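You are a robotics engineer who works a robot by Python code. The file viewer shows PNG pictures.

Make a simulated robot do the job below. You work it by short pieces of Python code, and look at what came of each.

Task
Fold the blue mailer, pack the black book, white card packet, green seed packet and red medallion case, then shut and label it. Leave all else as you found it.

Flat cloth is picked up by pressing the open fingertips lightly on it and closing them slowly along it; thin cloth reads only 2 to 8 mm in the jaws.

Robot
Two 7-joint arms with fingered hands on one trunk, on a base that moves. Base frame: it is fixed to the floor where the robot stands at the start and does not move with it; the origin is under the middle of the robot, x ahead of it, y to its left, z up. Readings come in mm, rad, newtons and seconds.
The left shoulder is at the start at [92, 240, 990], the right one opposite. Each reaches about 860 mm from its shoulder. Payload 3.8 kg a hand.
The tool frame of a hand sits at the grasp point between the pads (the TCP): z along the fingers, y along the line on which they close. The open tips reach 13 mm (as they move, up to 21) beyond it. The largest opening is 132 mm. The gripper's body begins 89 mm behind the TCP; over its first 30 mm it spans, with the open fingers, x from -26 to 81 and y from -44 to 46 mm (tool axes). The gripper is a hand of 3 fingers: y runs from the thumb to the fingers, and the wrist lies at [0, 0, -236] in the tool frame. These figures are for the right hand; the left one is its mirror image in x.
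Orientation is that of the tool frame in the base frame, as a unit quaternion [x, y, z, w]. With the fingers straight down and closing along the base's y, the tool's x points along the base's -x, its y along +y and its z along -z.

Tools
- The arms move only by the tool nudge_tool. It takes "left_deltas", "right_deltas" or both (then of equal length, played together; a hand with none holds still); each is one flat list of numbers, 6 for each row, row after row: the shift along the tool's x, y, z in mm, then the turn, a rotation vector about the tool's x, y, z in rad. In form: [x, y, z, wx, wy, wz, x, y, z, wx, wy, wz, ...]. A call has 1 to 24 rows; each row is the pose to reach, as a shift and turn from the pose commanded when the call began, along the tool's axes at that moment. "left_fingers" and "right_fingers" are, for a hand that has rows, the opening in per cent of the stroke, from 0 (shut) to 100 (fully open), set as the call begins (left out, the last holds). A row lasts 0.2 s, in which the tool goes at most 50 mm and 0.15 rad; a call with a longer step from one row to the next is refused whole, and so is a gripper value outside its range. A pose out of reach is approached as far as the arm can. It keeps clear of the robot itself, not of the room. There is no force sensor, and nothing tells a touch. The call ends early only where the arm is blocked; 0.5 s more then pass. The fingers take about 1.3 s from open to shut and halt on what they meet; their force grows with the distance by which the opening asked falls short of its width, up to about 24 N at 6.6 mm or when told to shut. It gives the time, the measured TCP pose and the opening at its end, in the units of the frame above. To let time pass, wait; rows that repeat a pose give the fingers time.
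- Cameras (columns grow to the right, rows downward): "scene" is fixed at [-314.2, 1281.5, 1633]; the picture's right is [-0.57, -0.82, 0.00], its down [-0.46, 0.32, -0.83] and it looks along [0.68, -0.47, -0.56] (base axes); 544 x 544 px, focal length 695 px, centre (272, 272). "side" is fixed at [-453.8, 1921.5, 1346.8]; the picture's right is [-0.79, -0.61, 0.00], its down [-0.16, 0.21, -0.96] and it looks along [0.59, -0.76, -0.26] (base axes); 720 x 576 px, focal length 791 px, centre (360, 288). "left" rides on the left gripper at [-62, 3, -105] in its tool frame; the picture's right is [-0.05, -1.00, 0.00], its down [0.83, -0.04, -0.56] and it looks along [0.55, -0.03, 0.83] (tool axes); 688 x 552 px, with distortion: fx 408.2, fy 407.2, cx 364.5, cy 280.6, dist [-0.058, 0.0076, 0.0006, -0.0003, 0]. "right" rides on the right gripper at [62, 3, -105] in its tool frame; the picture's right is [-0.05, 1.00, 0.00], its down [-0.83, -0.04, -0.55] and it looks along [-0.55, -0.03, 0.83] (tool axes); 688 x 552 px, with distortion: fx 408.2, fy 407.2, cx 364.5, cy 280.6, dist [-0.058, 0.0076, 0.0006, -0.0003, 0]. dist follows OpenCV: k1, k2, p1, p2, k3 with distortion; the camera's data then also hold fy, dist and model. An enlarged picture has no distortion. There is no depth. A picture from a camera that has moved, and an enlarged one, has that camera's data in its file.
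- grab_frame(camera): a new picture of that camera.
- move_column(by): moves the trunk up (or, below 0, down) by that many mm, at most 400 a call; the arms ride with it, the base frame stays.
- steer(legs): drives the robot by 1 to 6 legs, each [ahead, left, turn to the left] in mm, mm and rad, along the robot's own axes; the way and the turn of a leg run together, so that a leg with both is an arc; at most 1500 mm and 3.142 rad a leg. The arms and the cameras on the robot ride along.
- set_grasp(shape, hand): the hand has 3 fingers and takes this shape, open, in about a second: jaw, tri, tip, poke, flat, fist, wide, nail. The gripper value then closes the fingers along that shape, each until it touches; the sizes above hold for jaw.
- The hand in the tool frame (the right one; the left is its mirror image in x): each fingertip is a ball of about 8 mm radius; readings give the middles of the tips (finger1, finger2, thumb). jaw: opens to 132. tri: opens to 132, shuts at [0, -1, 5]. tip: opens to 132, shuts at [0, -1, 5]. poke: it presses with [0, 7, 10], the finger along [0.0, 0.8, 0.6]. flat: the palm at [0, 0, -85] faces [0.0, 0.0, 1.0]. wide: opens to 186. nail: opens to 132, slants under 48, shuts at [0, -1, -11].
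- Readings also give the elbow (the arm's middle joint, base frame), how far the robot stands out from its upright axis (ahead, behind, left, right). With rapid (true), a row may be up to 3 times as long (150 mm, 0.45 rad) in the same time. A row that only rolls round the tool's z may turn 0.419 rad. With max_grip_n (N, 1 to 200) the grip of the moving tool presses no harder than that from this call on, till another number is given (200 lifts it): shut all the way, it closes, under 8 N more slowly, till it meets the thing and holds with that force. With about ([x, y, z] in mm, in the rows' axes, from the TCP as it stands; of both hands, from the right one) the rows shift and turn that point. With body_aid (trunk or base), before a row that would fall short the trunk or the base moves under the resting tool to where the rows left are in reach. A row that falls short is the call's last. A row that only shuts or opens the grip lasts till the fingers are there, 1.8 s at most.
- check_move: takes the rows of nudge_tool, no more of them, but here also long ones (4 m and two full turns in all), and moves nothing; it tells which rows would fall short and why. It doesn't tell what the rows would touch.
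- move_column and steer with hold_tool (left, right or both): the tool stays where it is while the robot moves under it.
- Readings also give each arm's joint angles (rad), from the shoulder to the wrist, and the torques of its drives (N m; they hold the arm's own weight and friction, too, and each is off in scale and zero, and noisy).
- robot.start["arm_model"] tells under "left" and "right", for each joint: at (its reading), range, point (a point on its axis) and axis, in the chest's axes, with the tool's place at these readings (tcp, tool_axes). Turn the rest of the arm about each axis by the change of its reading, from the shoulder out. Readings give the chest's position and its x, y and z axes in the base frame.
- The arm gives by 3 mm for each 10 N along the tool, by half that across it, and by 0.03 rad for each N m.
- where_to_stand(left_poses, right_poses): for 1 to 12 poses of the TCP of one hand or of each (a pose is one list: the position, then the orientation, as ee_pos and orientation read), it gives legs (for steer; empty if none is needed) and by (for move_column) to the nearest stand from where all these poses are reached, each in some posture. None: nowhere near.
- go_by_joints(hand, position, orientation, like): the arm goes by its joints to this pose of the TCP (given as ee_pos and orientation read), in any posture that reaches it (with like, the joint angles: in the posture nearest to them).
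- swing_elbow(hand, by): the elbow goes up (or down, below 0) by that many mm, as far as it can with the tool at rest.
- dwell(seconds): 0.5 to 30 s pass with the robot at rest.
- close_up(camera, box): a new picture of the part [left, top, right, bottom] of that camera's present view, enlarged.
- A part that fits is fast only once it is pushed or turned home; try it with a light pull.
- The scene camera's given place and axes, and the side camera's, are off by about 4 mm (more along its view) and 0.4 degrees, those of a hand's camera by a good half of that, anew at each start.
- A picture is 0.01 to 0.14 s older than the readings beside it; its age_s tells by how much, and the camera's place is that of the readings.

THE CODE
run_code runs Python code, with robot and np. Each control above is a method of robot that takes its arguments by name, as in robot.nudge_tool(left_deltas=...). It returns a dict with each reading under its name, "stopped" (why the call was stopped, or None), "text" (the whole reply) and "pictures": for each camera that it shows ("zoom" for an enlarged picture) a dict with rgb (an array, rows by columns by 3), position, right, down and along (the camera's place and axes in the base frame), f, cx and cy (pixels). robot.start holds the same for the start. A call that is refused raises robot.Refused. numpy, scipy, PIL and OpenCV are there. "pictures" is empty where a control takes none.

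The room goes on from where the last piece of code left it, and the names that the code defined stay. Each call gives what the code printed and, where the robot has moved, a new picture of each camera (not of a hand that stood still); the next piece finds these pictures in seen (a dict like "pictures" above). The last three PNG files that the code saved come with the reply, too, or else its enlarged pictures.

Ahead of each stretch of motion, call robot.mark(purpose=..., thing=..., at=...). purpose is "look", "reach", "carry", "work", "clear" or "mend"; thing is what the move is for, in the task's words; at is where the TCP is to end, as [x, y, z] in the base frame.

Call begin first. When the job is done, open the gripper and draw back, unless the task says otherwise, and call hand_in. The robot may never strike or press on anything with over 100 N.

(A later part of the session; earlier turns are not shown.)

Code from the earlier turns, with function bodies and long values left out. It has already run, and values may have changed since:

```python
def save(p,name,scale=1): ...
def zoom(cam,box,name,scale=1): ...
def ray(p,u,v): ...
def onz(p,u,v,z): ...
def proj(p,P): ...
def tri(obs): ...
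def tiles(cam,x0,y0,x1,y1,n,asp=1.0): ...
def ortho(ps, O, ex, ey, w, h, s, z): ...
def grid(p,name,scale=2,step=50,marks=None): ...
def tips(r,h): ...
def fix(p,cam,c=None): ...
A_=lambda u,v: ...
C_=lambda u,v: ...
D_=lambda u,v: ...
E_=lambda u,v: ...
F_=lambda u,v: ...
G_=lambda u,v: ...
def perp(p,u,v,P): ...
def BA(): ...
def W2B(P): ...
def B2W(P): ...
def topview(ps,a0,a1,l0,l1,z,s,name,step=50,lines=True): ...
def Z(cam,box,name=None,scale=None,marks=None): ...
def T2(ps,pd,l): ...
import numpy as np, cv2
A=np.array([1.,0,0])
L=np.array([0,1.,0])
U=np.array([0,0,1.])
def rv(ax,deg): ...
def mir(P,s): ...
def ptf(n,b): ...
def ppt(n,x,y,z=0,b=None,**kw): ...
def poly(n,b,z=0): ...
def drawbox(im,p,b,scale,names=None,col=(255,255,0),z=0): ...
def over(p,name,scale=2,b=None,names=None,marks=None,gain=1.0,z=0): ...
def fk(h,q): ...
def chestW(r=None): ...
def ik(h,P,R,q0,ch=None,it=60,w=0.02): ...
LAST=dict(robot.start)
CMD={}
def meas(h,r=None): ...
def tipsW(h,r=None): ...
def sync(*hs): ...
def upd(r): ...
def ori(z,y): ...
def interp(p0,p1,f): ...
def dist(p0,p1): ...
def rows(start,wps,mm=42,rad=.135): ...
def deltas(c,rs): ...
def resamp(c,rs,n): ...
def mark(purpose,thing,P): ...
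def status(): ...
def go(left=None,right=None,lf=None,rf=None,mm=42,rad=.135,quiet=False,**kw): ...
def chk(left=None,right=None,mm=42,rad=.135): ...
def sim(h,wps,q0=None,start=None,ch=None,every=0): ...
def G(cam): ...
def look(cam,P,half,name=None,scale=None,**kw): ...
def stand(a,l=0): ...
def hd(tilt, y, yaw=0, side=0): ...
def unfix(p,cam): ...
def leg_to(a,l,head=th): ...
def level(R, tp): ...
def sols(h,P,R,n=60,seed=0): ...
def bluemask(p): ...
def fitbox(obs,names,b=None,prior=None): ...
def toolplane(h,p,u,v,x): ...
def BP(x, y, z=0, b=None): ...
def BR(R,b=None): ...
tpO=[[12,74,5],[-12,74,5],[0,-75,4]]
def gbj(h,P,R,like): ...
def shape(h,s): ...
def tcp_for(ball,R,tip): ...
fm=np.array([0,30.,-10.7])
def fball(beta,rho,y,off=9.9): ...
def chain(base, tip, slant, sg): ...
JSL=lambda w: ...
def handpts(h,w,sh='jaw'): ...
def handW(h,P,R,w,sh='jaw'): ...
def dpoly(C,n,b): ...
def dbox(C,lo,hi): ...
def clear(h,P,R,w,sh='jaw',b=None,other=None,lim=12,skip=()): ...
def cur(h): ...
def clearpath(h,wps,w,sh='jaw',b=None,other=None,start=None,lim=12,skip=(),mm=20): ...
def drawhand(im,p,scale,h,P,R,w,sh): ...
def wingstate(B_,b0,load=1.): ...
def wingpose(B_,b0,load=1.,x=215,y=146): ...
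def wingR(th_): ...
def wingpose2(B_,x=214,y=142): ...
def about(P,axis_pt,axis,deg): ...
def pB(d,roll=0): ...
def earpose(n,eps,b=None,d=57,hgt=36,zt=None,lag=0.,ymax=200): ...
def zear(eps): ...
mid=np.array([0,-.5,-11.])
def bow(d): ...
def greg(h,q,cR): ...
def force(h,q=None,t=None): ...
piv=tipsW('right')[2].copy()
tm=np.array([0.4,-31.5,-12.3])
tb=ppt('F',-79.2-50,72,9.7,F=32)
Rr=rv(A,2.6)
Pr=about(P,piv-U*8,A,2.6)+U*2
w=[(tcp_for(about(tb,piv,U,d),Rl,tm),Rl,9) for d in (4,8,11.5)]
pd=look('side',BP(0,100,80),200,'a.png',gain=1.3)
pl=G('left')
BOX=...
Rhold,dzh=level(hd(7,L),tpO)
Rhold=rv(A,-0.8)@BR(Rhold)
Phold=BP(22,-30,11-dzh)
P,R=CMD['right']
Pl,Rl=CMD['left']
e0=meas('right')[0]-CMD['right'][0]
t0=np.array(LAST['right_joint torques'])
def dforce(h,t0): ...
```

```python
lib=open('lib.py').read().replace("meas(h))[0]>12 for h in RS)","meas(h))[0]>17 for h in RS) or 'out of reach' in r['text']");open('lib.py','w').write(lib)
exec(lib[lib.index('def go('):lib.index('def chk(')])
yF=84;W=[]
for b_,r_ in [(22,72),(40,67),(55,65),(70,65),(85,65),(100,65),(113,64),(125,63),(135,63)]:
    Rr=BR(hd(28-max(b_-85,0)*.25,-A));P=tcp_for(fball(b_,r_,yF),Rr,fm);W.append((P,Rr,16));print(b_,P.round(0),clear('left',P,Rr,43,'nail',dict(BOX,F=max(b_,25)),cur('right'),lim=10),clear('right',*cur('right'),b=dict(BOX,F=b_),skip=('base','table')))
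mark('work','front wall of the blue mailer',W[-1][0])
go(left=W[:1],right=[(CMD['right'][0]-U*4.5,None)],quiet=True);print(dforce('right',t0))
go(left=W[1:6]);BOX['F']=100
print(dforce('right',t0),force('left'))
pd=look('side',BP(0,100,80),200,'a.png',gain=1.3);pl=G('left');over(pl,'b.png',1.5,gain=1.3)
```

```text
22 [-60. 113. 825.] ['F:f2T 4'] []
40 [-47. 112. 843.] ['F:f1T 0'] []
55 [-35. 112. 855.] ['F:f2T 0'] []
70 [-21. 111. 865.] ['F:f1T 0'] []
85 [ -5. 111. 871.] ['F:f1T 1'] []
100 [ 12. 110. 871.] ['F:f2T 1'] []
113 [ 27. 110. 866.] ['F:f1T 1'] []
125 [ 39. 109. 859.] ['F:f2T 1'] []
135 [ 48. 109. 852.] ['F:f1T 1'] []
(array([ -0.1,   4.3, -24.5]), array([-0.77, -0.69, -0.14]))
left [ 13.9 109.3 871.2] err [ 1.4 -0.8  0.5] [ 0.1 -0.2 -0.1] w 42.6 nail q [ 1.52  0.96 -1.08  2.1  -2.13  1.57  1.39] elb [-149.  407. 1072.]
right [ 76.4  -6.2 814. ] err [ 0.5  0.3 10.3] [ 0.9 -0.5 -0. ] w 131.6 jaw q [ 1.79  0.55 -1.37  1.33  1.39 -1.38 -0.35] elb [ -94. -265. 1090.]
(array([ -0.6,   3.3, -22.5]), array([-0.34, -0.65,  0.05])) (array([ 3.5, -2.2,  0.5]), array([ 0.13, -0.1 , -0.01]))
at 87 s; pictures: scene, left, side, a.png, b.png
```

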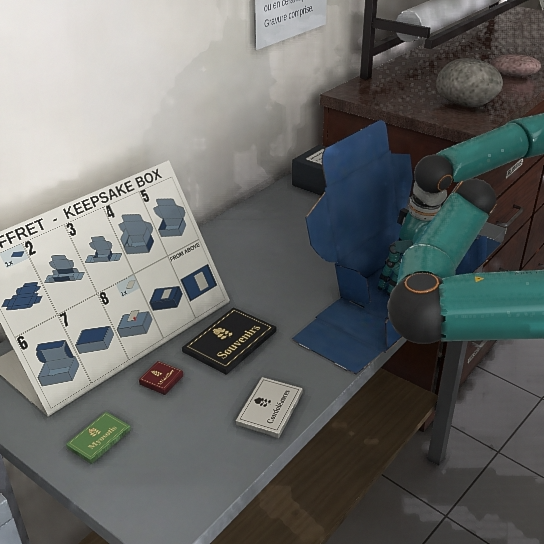

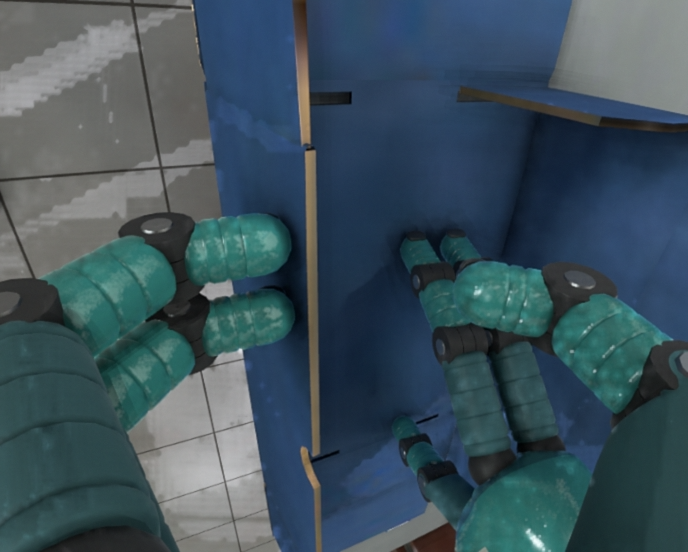

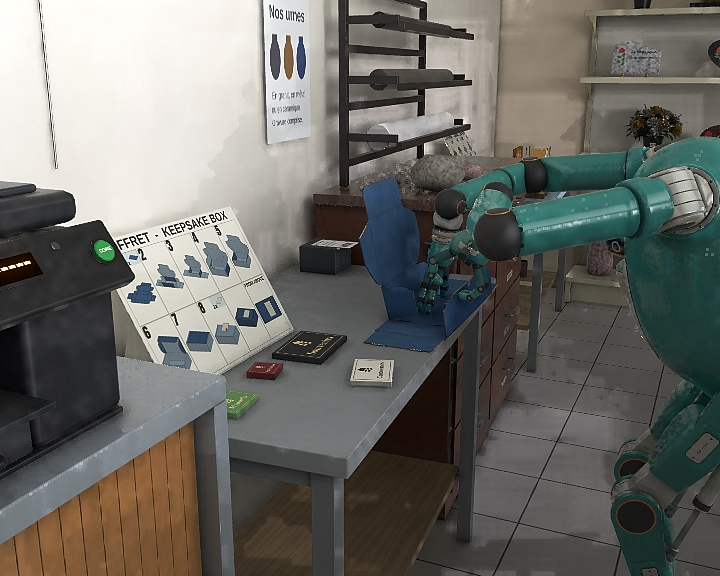

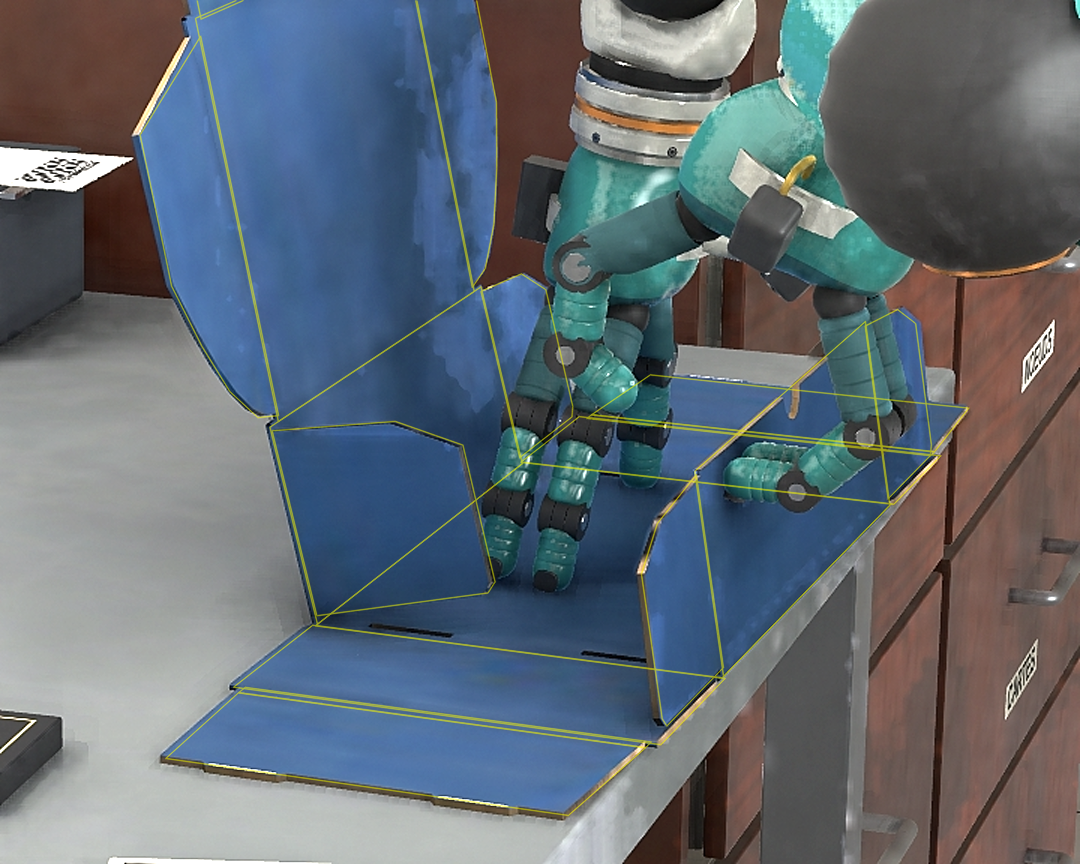

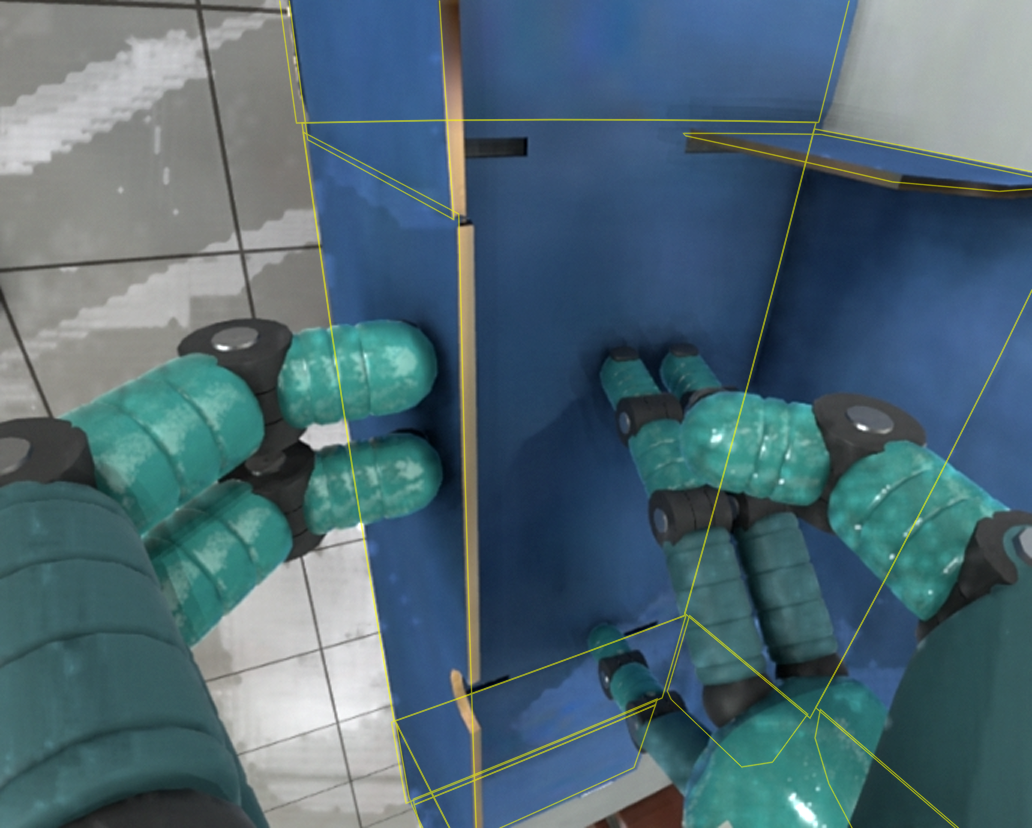

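```python
go(left=W[6:],quiet=True);pd=look('side',BP(-30,100,50),130,'a.png',gain=1.3,b=dict(BOX,F=135))
wb=[W[7],W[6],W[5],W[4],(W[3][0],W[3][1],20)]
go(left=[(p[0],p[1],22) for p in wb]);BOX['F']=90
pd=look('side',BP(-30,100,50),130,'b.png',gain=1.3);pl=G('left');over(pl,'c.png',1.5,gain=1.3)
```

```text
left [-17.9 111.7 866.5] err [2.9 0.3 1.8] [ 0.  -0.1 -0.2] w 42.1 nail q [ 1.48  0.99 -1.11  2.26 -2.23  1.6   1.51] elb [-159.  415. 1060.]
right [ 76.4  -6.2 814.1] err [ 0.5  0.3 10.4] [ 0.9 -0.5 -0. ] w 131.6 jaw q [ 1.79  0.55 -1.37  1.33  1.39 -1.38 -0.35] elb [ -97. -266. 1091.]
at 90 s; pictures: scene, left, side, a.png, b.png, c.png
```

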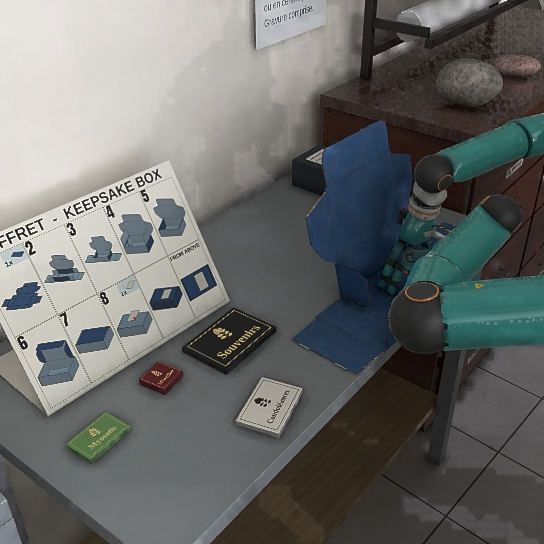

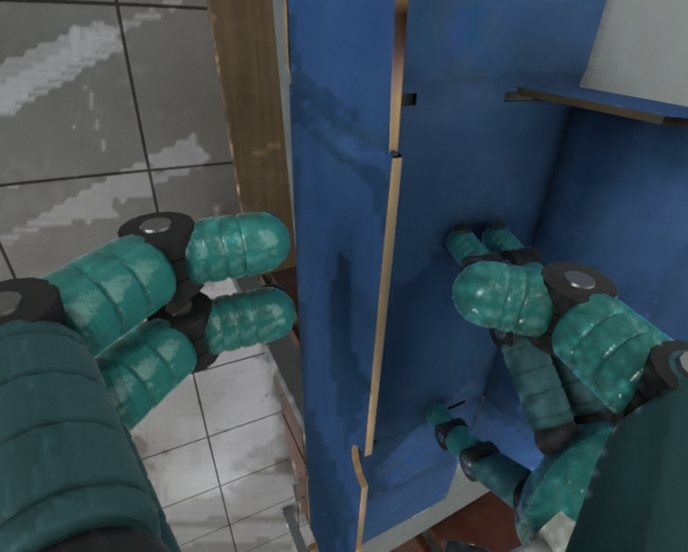

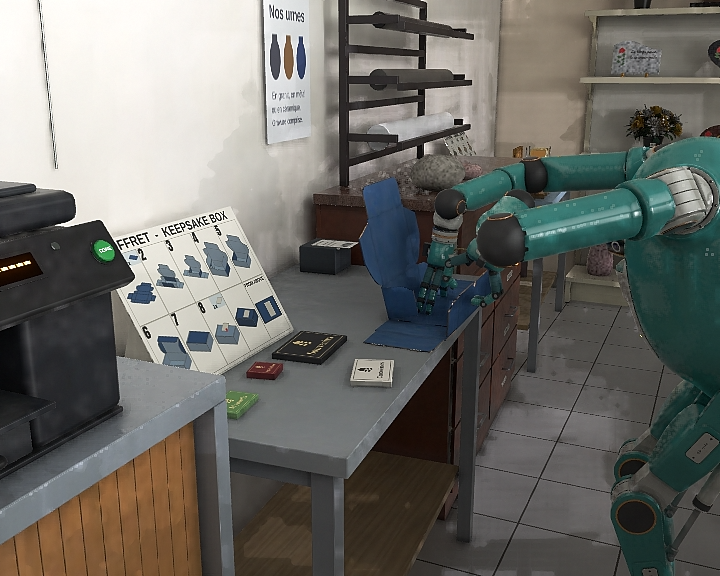

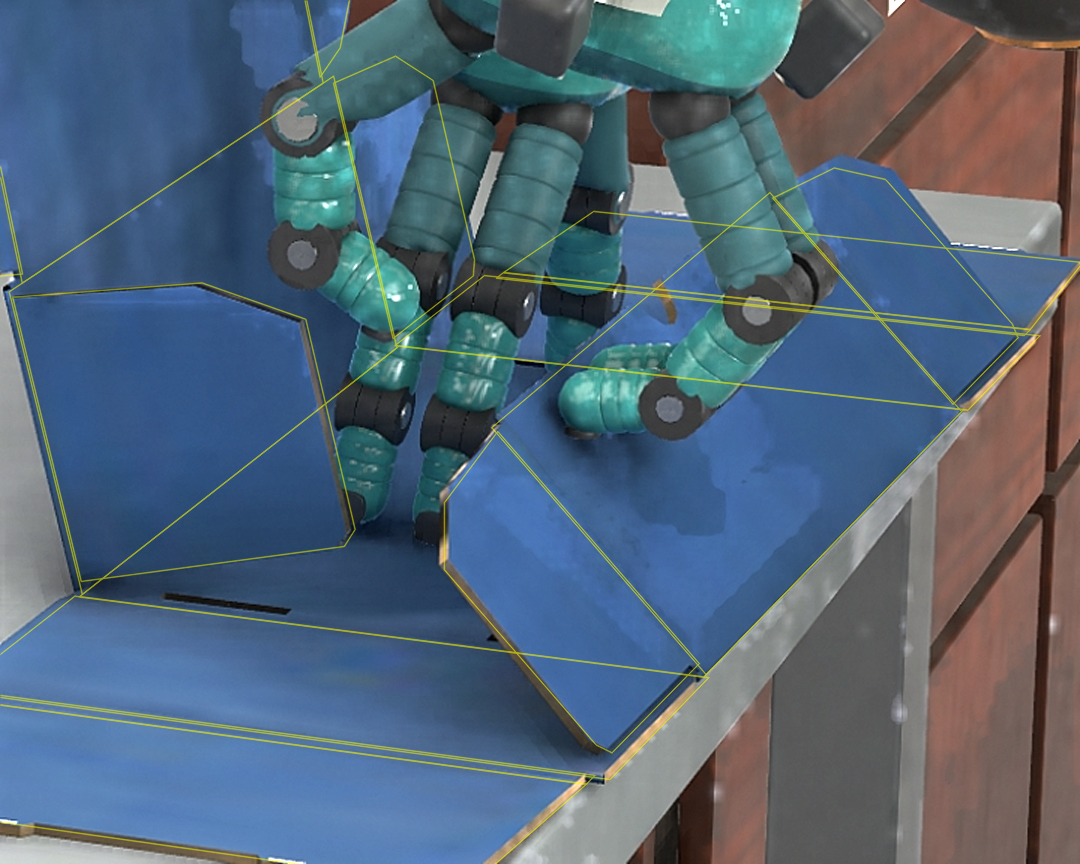

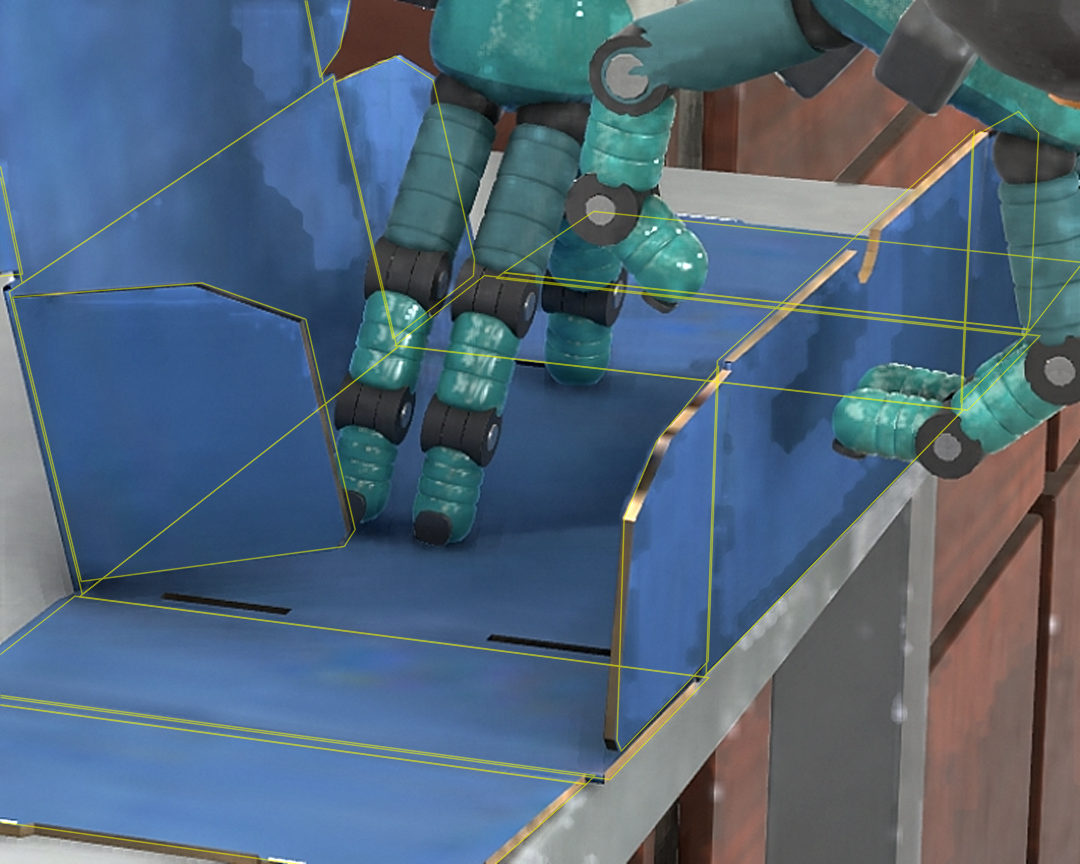

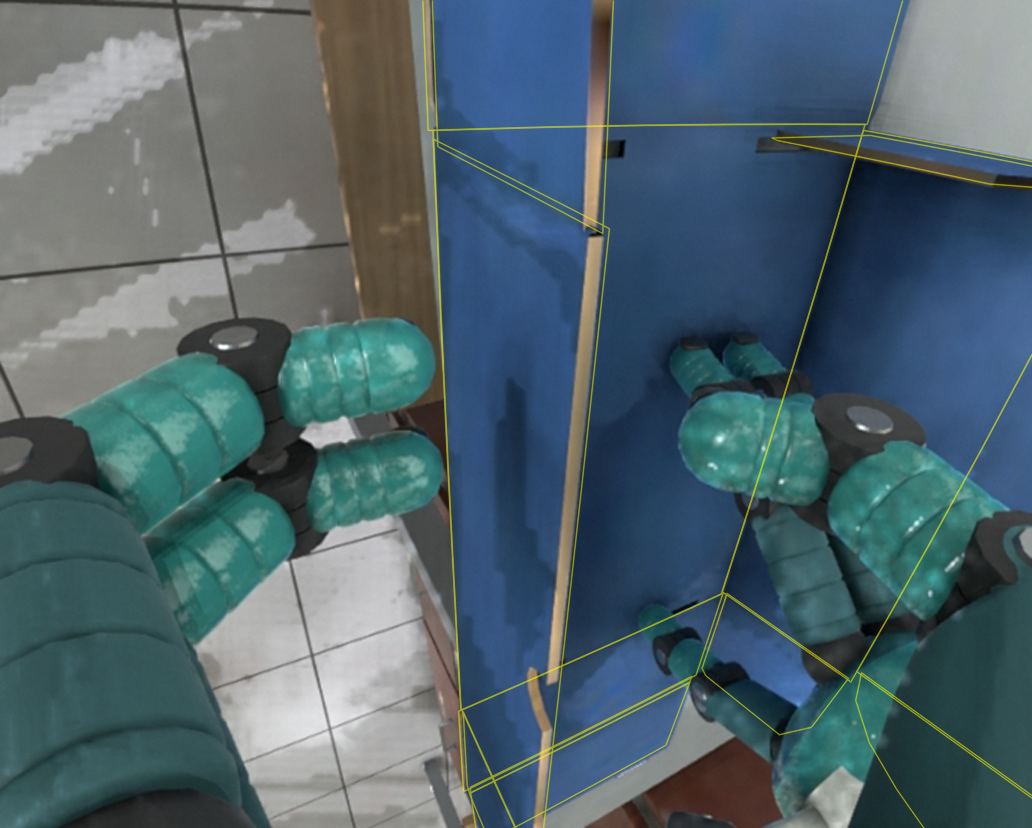

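```python
BOX['F']=89
def zF(eps): f=min(max(eps,0)/100,1);return np.array([0.45,-0.12,-0.88])*(1-f)+np.array([0.16,-0.46,-0.87])*f
W=[]
for e_ in (-10,8,28,48,68,88,106,122,136):
    P,R,b=earpose('eFL',e_,zt=zF(e_),lag=.14,hgt=30,d=55);W.append((P,R,22));print(e_,P.round(0),clear('left',P,R,43,'nail',dict(b,eFL=max(e_,0)),cur('right'),lim=8))
pre=[(CMD['left'][0]+np.array([2,55,-3]),None)]
clearpath('left',pre+W[:1],43,'nail',lim=8)
sim('left',pre+W)
```

```text
-10 [ -6. 204. 835.] ['eFL:f2T 8']
8 [ 12. 198. 836.] ['eFL:f2T 0']
28 [ 28. 186. 836.] ['eFL:f2T -1']
48 [ 39. 168. 836.] ['eFL:f2T -1', 'eBL:thm 5']
68 [ 44. 147. 837.] ['eFL:f2T -2']
88 [ 41. 126. 838.] ['eFL:f2T -2']
106 [ 33. 108. 837.] ['eFL:f2T -3']
122 [ 21.  94. 835.] ['F:thm 8', 'eFL:f2T -3']
136 [  8.  85. 833.] ['F:thm -11', 'eFL:f2T -3']
   [ -6. 204. 835.] ['eFL:f2T 8']
left rows 27 worst 0.0 margins [1.47 1.23 1.34 0.2  0.64 0.47 1.52] end q [ 1.5   1.14 -1.23  1.93 -1.65  0.92 -1.05] elbow [-181.  447. 1087.]
at 90 s; pictures: none, as the robot has not moved
```

```python
def earpose(n,eps,b=None,d=55,hgt=32,zt=None,roll=None,h='left',pen=0.7):
    b=dict(b or BOX);b[n]=eps;sx=1 if n[1]=='B' else -1;sy=1 if n[2]=='L' else -1
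    ball=ppt(n,sx*(79.2+hgt),sy*(119.8+d),-9.7,b=b);bb=dict(b);bb[n]=eps if roll is None else roll;nout=-ptf(n,bb)[0][:,2]
    R=ori(zt,nout);no=-ptf(n,b)[0][:,2];sh=abs(12*(R[:,0]@no))
    return tcp_for(ball+no*(sh-pen),R,fm),R,b
W=[]
for e_ in (-10,8,28,48,68,88,106,122,137):
    P,R,b=earpose('eFL',e_,zt=zF(e_),roll=np.interp(e_,[-10,60,137],[0,56,98]),hgt=np.interp(e_,[60,137],[30,36]),d=54);W.append((P,R,22));print(e_,P.round(0),clear('left',P,R,43,'nail',dict(b,eFL=max(e_,0)),cur('right'),lim=8))
WB=[earpose('eFL',e_,zt=zF(137),roll=ro,hgt=36,d=54)[:2]+(22,) for e_,ro in ((118,95),(98,90),(82,88))]
print([clear('left',P,R,43,'nail',dict(BOX,eFL=91),cur('right'),lim=8) for P,R,_ in WB[2:]])
mark('reach','left front ear of the blue mailer',W[0][0])
go(left=pre+W[:1],quiet=True)
mark('work','left front ear of the blue mailer',W[-1][0])
go(left=W[1:],quiet=True)
pl=G('left');over(pl,'a.png',1.5,gain=1.3,b=dict(BOX,eFL=137))
go(left=WB);BOX['eFL']=91
pd=look('side',BP(0,100,50),150,'b.png',gain=1.3);pl2=G('left');over(pl2,'c.png',1.5,gain=1.3)
```

```text
-10 [ -7. 198. 836.] []
8 [ 10. 193. 837.] ['eFL:f1T -0']
28 [ 26. 181. 836.] ['eFL:f1T -0']
48 [ 36. 165. 836.] ['eFL:f2T -0']
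68 [ 42. 147. 837.] ['eFL:f2T -0']
88 [ 43. 129. 840.] ['eFL:f2T -0']
106 [ 39. 112. 842.] ['eFL:f2T -0']
122 [ 31.  98. 842.] ['eFL:f2T -0']
137 [ 21.  86. 842.] ['eFL:f2T -0']
[[]]
left [ 32.1 132.3 843.9] err [0.3 1.  0.3] [-0.   0.1  0.2] w 42.7 nail q [ 1.42  1.2  -1.1   1.84 -1.54  0.98 -0.71] elb [-194.  465. 1083.]
right [ 76.7  -5.6 814.2] err [ 0.8  0.9 10.5] [ 0.9 -0.5 -0. ] w 130.8 jaw q [ 1.79  0.55 -1.37  1.32  1.39 -1.38 -0.35] elb [ -97. -268. 1091.]
at 97 s; pictures: scene, left, side, a.png, b.png, c.png
```

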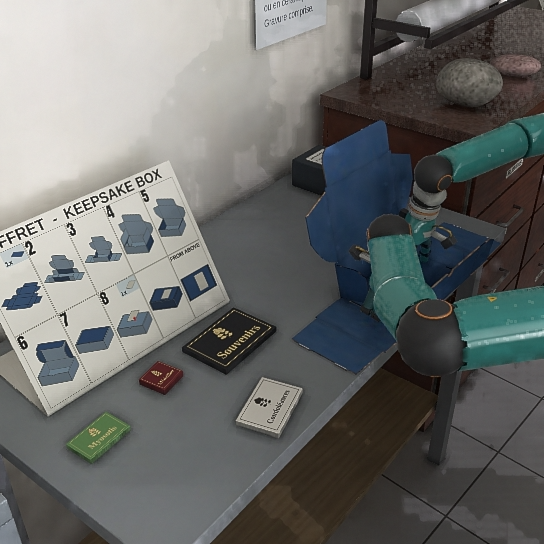

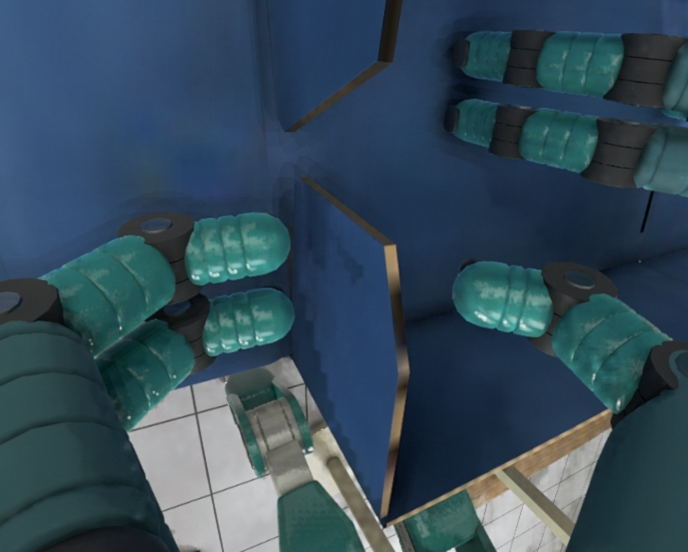

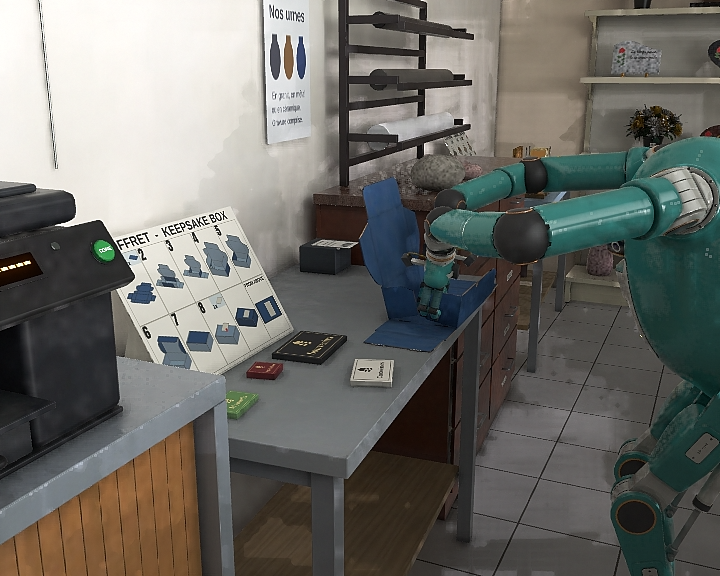

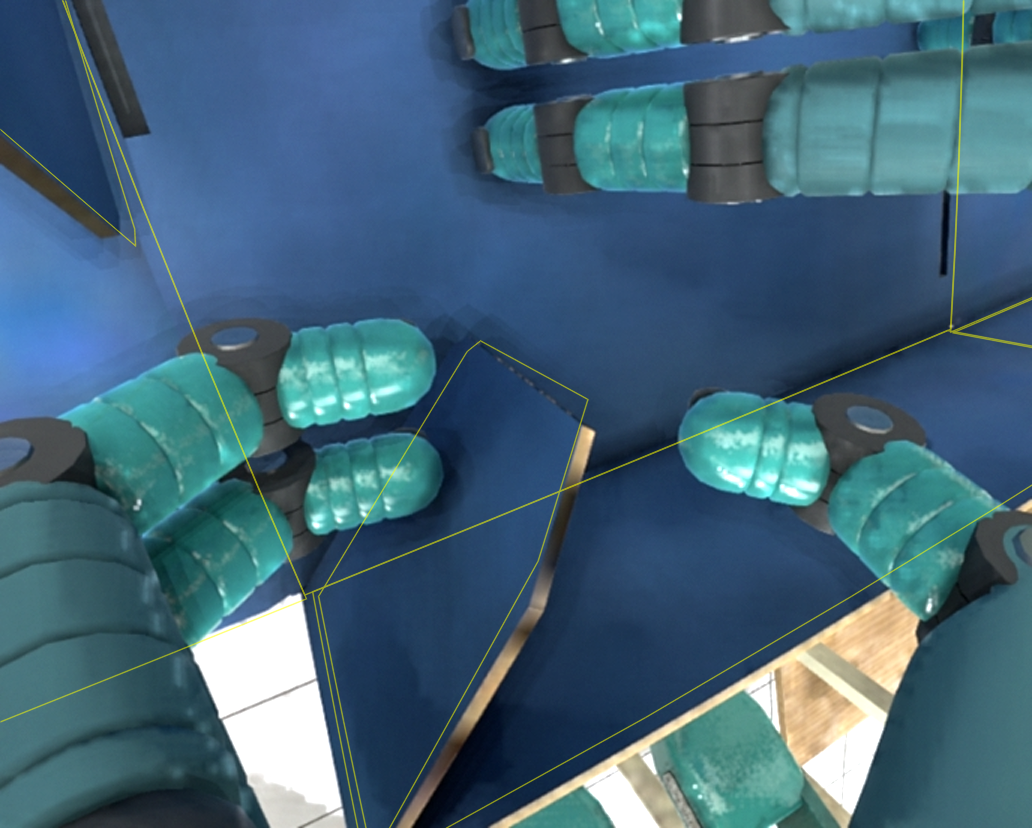

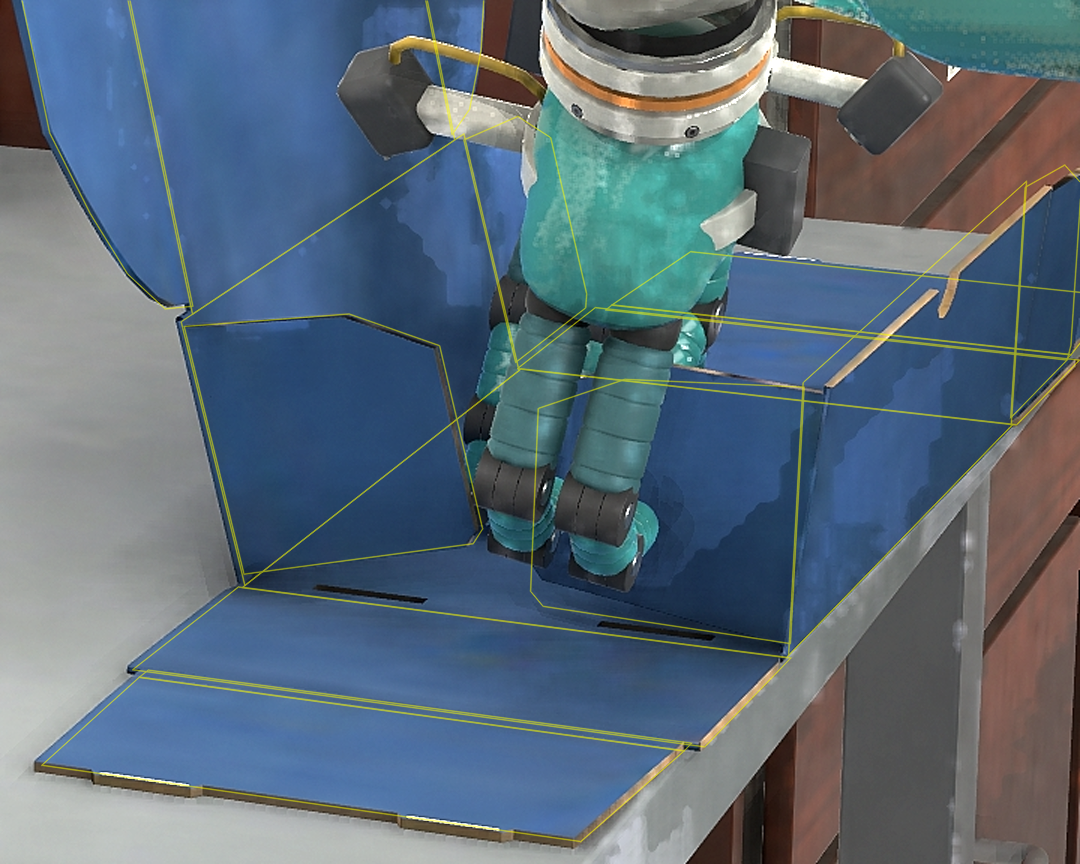

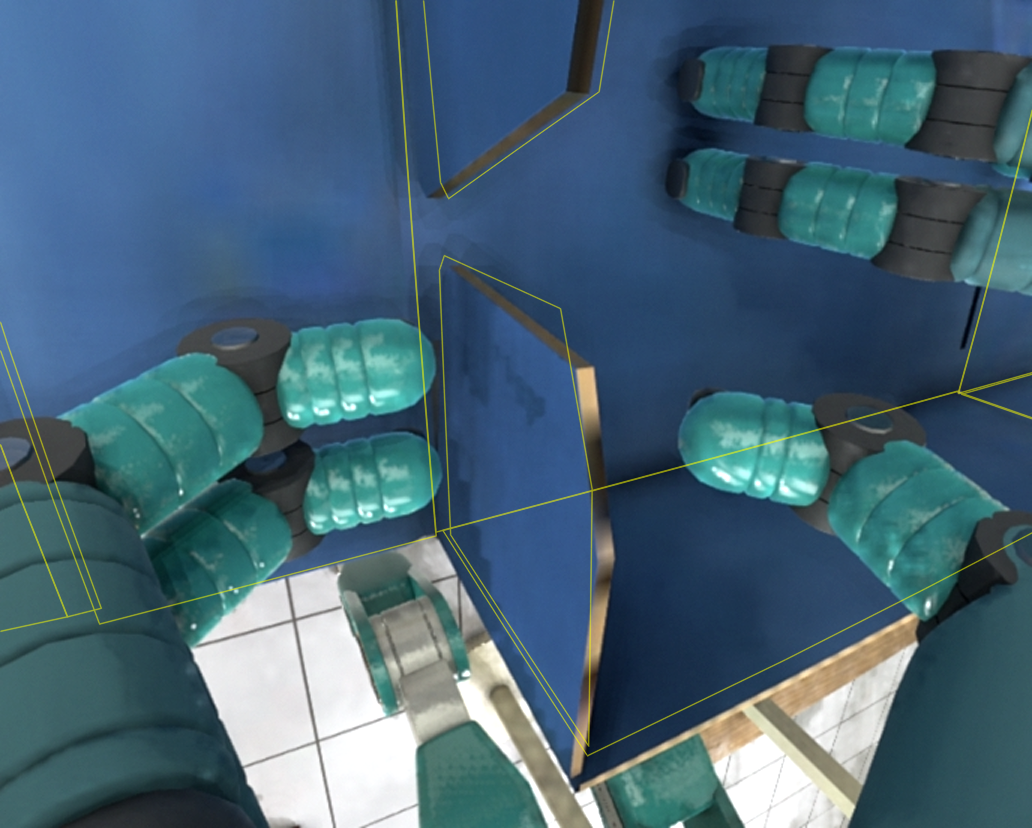

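```python
BOX=fitbox([(pd,1.5,35,764,'IL',(73,284.2,1.4)),(pd,1.5,575,839,'IL',(-73,284.2,1.4)),(pd,1.5,181,321,'B',(156.7,121,0)),(pd,1.5,346,317,'eBL',(151.4,170.3,0)),(pd,1.5,438,348,'eBL',(138.8,194.8,0)),(pd,1.5,828,390,'F',(-156.6,121,0)),(pd,1.5,1048,187,'F',(-156.6,-121,0)),(pl2,1.5,587,369,'eFL',(-138.8,194.8,0)),(pl2,1.5,605,562,'eFL',(-150.4,170.3,0)),(pl2,1.5,579,92,'eBL',(138.8,194.8,0)),(pl2,1.5,579,787,'F',(-156.6,121,0))],['a','l','yaw','F','B','eBL','eFL'])
for y in (130,165,202,-130,-202): print(y,ppt('base',-80.4,y).round(1))
for y in (210,284,-210,-284): print(y,ppt('base',-75,y).round(1))
```

```text
{'a': 57.0, 'l': 26.1, 'yaw': -2.0, 'F': 81.8, 'B': 76.1, 'eBL': 87.9, 'eFL': 91.8} res [0.5 0.3 0.9 0.4 0.8 0.8 0.3 0.2 1.  0.2 0.5]
130 [-18.7 158.9 802.4]
165 [-17.4 193.9 802.4]
202 [-16.1 230.8 802.4]
-130 [ -27.9 -100.9  802.4]
-202 [ -30.5 -172.9  802.4]
210 [-10.4 238.7 802.4]
284 [ -7.8 312.6 802.4]
-210 [ -25.4 -181.1  802.4]
-284 [ -28.  -255.   802.4]
at 97 s; pictures: none, as the robot has not moved
```

```python
P,R=CMD['left'];tgt=ppt('eFL',-79.2-40,119.8+48,0);P1=tgt-R@mid;print(P1-P)
BN=dict(BOX,a=41,l=26,yaw=0,F=89);tgt2=ppt('eFL',-79.2-40,119.8+48,0,b=BN);R2=rv(U,2)@rv(L,4)@R
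Pr,Rr=CMD['right']
tp60=[[12,48,5.4],[-12,48,5.4],[0,-49,4]]
Rhold,dzh=level(hd(5,L),tp60);Rhold=rv(A,-0.5)@Rhold;Phold=BP(5,-60,11-dzh,BN)
print(clear('right',Phold,Rhold,79,b=BN,skip=('base','table')))
mark('work','blue mailer',tgt2-R2@mid)
go(left=[(P1,R,6),(P1,R),(P1,R),(P1,R)],right=[(Pr+U*4,Rr),(Pr+U*12,Rr),(Pr+U*22,Rr),(Pr+U*24,Rr)],lf=0,max_grip_n=6,quiet=True)
print(LAST['left_grip_width']);status()
go(left=[(tgt2-R2@mid,R2,6)],right=[(Phold+U*12,Rhold,16)],rf=60)
print(LAST['left_grip_width']);BOX=BN
pd=look('side',BP(0,100,50),170,'a.png',gain=1.3);pr=G('right');over(pr,'b.png',1.5,gain=1.3)
```

```text
[-6.08873422  9.76411638 -4.55293355]
['SR:thT 9']
2.8
left [ 26.2 140.4 838. ] err [ 0.5 -0.6 -1. ] [ 0.1 -0.   0.2] w 2.8 nail q [ 1.39  1.23 -1.1   1.87 -1.54  0.97 -0.72] elb [-206.  474. 1082.]
right [ 76.6  -7.5 827.3] err [ 0.8 -1.  -0.4] [ 0.  -0.1  0.2] w 132.0 jaw q [ 1.81  0.55 -1.36  1.33  1.4  -1.41 -0.35] elb [ -96. -265. 1099.]
left [ 10.8 140.3 833.7] err [0.5 0.6 0.4] [ 0.5  0.  -0.1] w 2.8 nail q [ 1.4   1.23 -1.1   1.89 -1.52  1.   -0.66] elb [-203.  473. 1084.]
right [ 46.3 -34.6 827.9] err [ 0.3 -0.6 -1.3] [-0.1 -0.5 -0.1] w 79.1 jaw q [ 1.79  0.68 -1.37  1.53  1.43 -1.4  -0.32] elb [-106. -305. 1103.]
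2.8
at 101 s; pictures: scene, right, left, side, a.png, b.png
```

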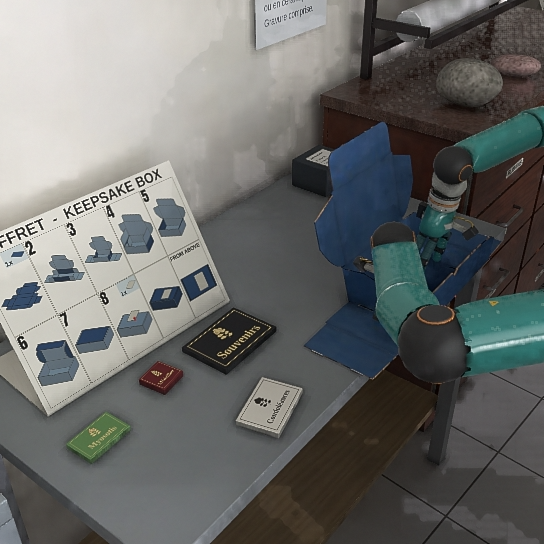

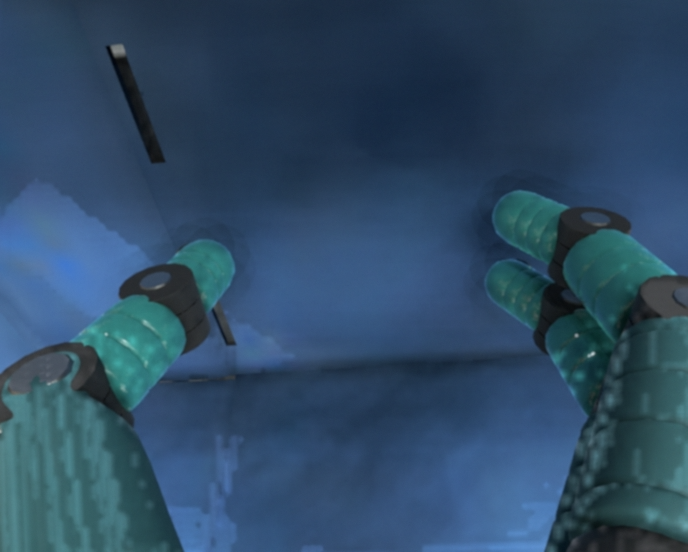

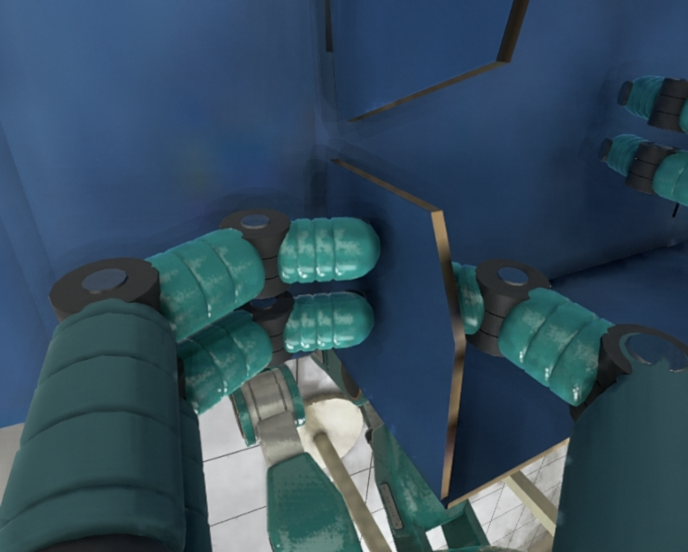

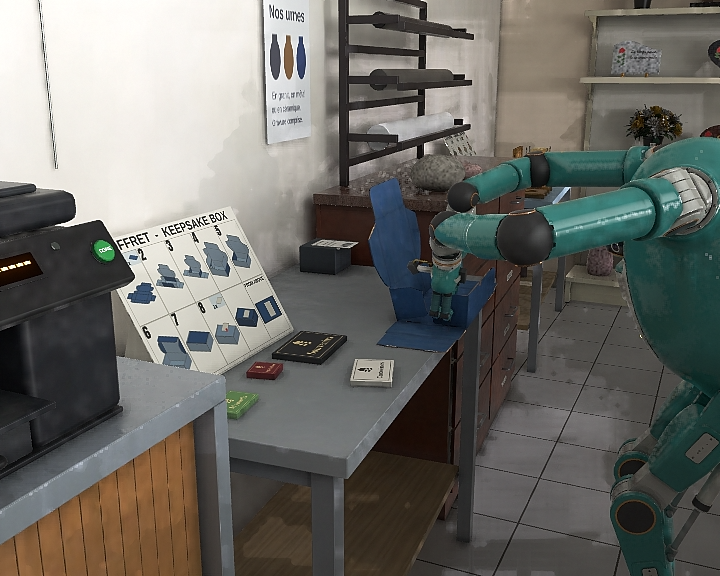

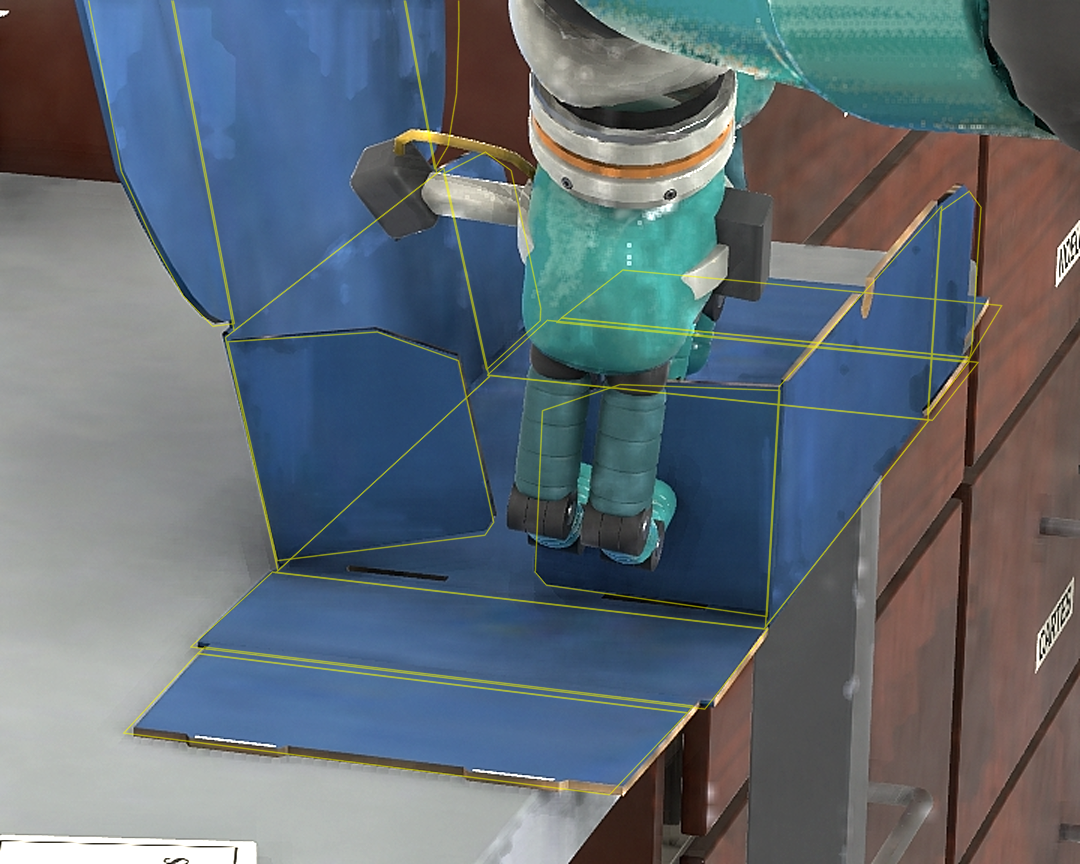

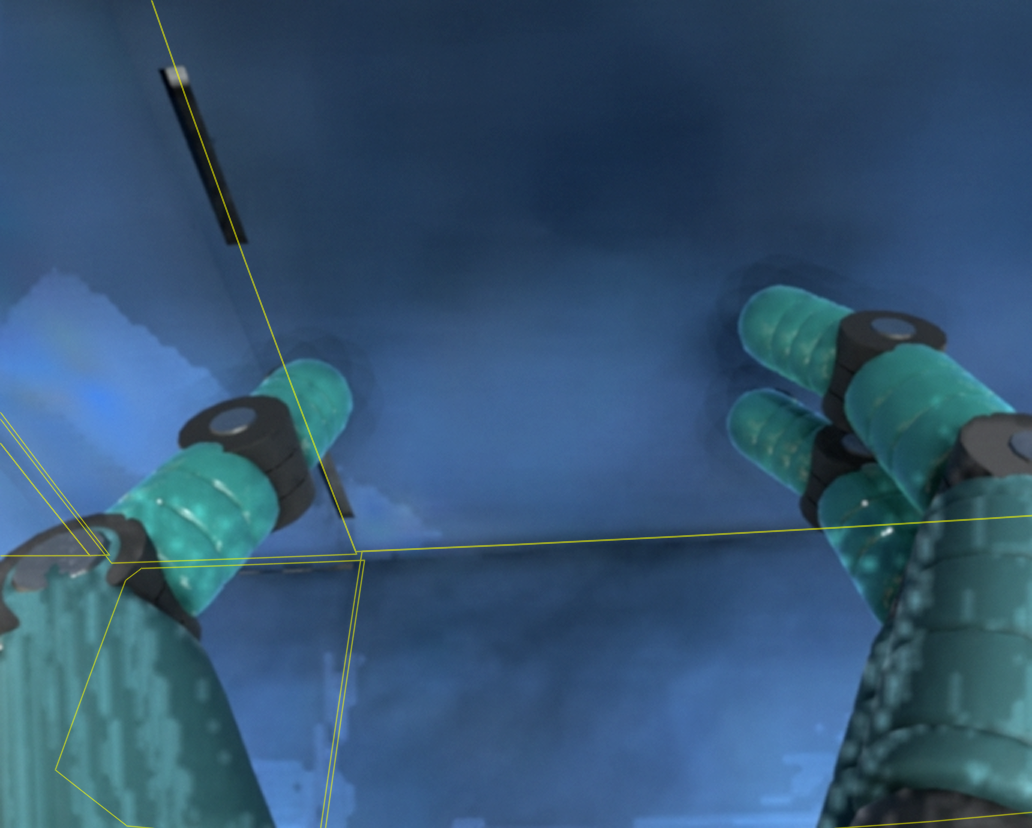

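```python
import inspect
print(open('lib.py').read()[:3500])
status()
ps=look('scene',BP(0,0,40),330,'a.png')
pd=look('side',BP(0,0,40),330,'b.png')
pr=G('right');over(pr,'c.png',1.5)
```

```text
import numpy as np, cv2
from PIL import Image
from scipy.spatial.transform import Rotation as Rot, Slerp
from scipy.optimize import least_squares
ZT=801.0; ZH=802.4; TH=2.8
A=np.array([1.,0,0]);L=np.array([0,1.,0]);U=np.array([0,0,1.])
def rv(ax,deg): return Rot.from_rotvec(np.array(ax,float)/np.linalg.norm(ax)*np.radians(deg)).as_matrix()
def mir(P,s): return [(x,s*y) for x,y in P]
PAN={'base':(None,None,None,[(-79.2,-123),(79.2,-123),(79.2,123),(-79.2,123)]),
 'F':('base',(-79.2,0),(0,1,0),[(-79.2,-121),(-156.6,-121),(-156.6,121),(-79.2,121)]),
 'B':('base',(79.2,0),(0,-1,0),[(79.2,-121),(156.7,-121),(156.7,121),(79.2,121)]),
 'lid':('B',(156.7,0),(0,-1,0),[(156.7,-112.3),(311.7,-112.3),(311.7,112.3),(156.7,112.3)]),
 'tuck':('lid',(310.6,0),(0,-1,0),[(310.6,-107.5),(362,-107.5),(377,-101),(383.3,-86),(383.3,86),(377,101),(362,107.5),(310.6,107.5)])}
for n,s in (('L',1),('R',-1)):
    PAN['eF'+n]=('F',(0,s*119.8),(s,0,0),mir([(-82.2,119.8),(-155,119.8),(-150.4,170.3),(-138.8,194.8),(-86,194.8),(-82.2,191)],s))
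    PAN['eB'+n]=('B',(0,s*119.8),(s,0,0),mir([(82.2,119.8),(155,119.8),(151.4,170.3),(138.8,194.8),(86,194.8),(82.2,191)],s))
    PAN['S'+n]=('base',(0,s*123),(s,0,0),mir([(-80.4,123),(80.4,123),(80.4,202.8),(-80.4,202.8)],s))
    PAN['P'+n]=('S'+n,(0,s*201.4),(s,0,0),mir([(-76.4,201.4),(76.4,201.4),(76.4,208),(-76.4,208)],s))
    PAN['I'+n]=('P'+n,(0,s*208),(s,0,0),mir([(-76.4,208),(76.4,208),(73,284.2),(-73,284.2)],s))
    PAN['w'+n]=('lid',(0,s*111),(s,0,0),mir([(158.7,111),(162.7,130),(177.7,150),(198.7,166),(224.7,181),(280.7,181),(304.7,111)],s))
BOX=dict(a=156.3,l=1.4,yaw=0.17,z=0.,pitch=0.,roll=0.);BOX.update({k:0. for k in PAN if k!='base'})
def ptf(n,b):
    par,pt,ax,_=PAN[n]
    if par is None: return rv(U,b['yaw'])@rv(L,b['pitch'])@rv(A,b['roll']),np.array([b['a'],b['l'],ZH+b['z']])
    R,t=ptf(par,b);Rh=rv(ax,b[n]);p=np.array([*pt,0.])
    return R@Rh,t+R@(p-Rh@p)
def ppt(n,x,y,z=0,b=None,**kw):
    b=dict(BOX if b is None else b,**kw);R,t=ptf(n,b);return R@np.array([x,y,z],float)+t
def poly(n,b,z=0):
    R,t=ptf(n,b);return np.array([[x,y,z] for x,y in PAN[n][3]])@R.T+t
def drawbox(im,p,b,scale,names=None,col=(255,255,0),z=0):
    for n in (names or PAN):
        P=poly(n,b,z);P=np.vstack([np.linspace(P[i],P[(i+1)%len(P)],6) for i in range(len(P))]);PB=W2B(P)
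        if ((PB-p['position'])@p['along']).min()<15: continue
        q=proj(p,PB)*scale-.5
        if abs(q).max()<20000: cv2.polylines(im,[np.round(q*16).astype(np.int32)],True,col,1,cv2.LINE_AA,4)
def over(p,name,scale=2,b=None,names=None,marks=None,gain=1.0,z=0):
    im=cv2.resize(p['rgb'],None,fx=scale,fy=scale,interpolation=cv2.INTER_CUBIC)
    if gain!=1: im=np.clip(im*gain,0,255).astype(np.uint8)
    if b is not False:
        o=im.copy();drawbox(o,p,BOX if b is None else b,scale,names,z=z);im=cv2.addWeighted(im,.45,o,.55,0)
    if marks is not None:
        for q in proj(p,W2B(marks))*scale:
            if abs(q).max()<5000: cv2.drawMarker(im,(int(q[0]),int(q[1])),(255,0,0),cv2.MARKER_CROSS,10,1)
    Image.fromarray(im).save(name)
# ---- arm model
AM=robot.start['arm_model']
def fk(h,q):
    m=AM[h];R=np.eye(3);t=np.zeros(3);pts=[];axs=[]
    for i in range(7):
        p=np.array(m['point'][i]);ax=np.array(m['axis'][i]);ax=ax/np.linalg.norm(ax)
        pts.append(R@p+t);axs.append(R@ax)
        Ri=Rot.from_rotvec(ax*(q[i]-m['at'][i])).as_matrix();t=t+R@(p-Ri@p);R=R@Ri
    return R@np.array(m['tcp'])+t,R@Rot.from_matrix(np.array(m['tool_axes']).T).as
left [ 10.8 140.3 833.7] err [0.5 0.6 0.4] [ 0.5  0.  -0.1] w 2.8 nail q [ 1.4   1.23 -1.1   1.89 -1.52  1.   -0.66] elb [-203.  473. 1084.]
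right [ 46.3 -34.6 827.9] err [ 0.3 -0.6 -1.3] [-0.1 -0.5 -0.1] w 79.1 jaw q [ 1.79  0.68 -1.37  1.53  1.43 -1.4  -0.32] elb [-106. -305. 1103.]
at 101 s; pictures: a.png, b.png, c.png
```

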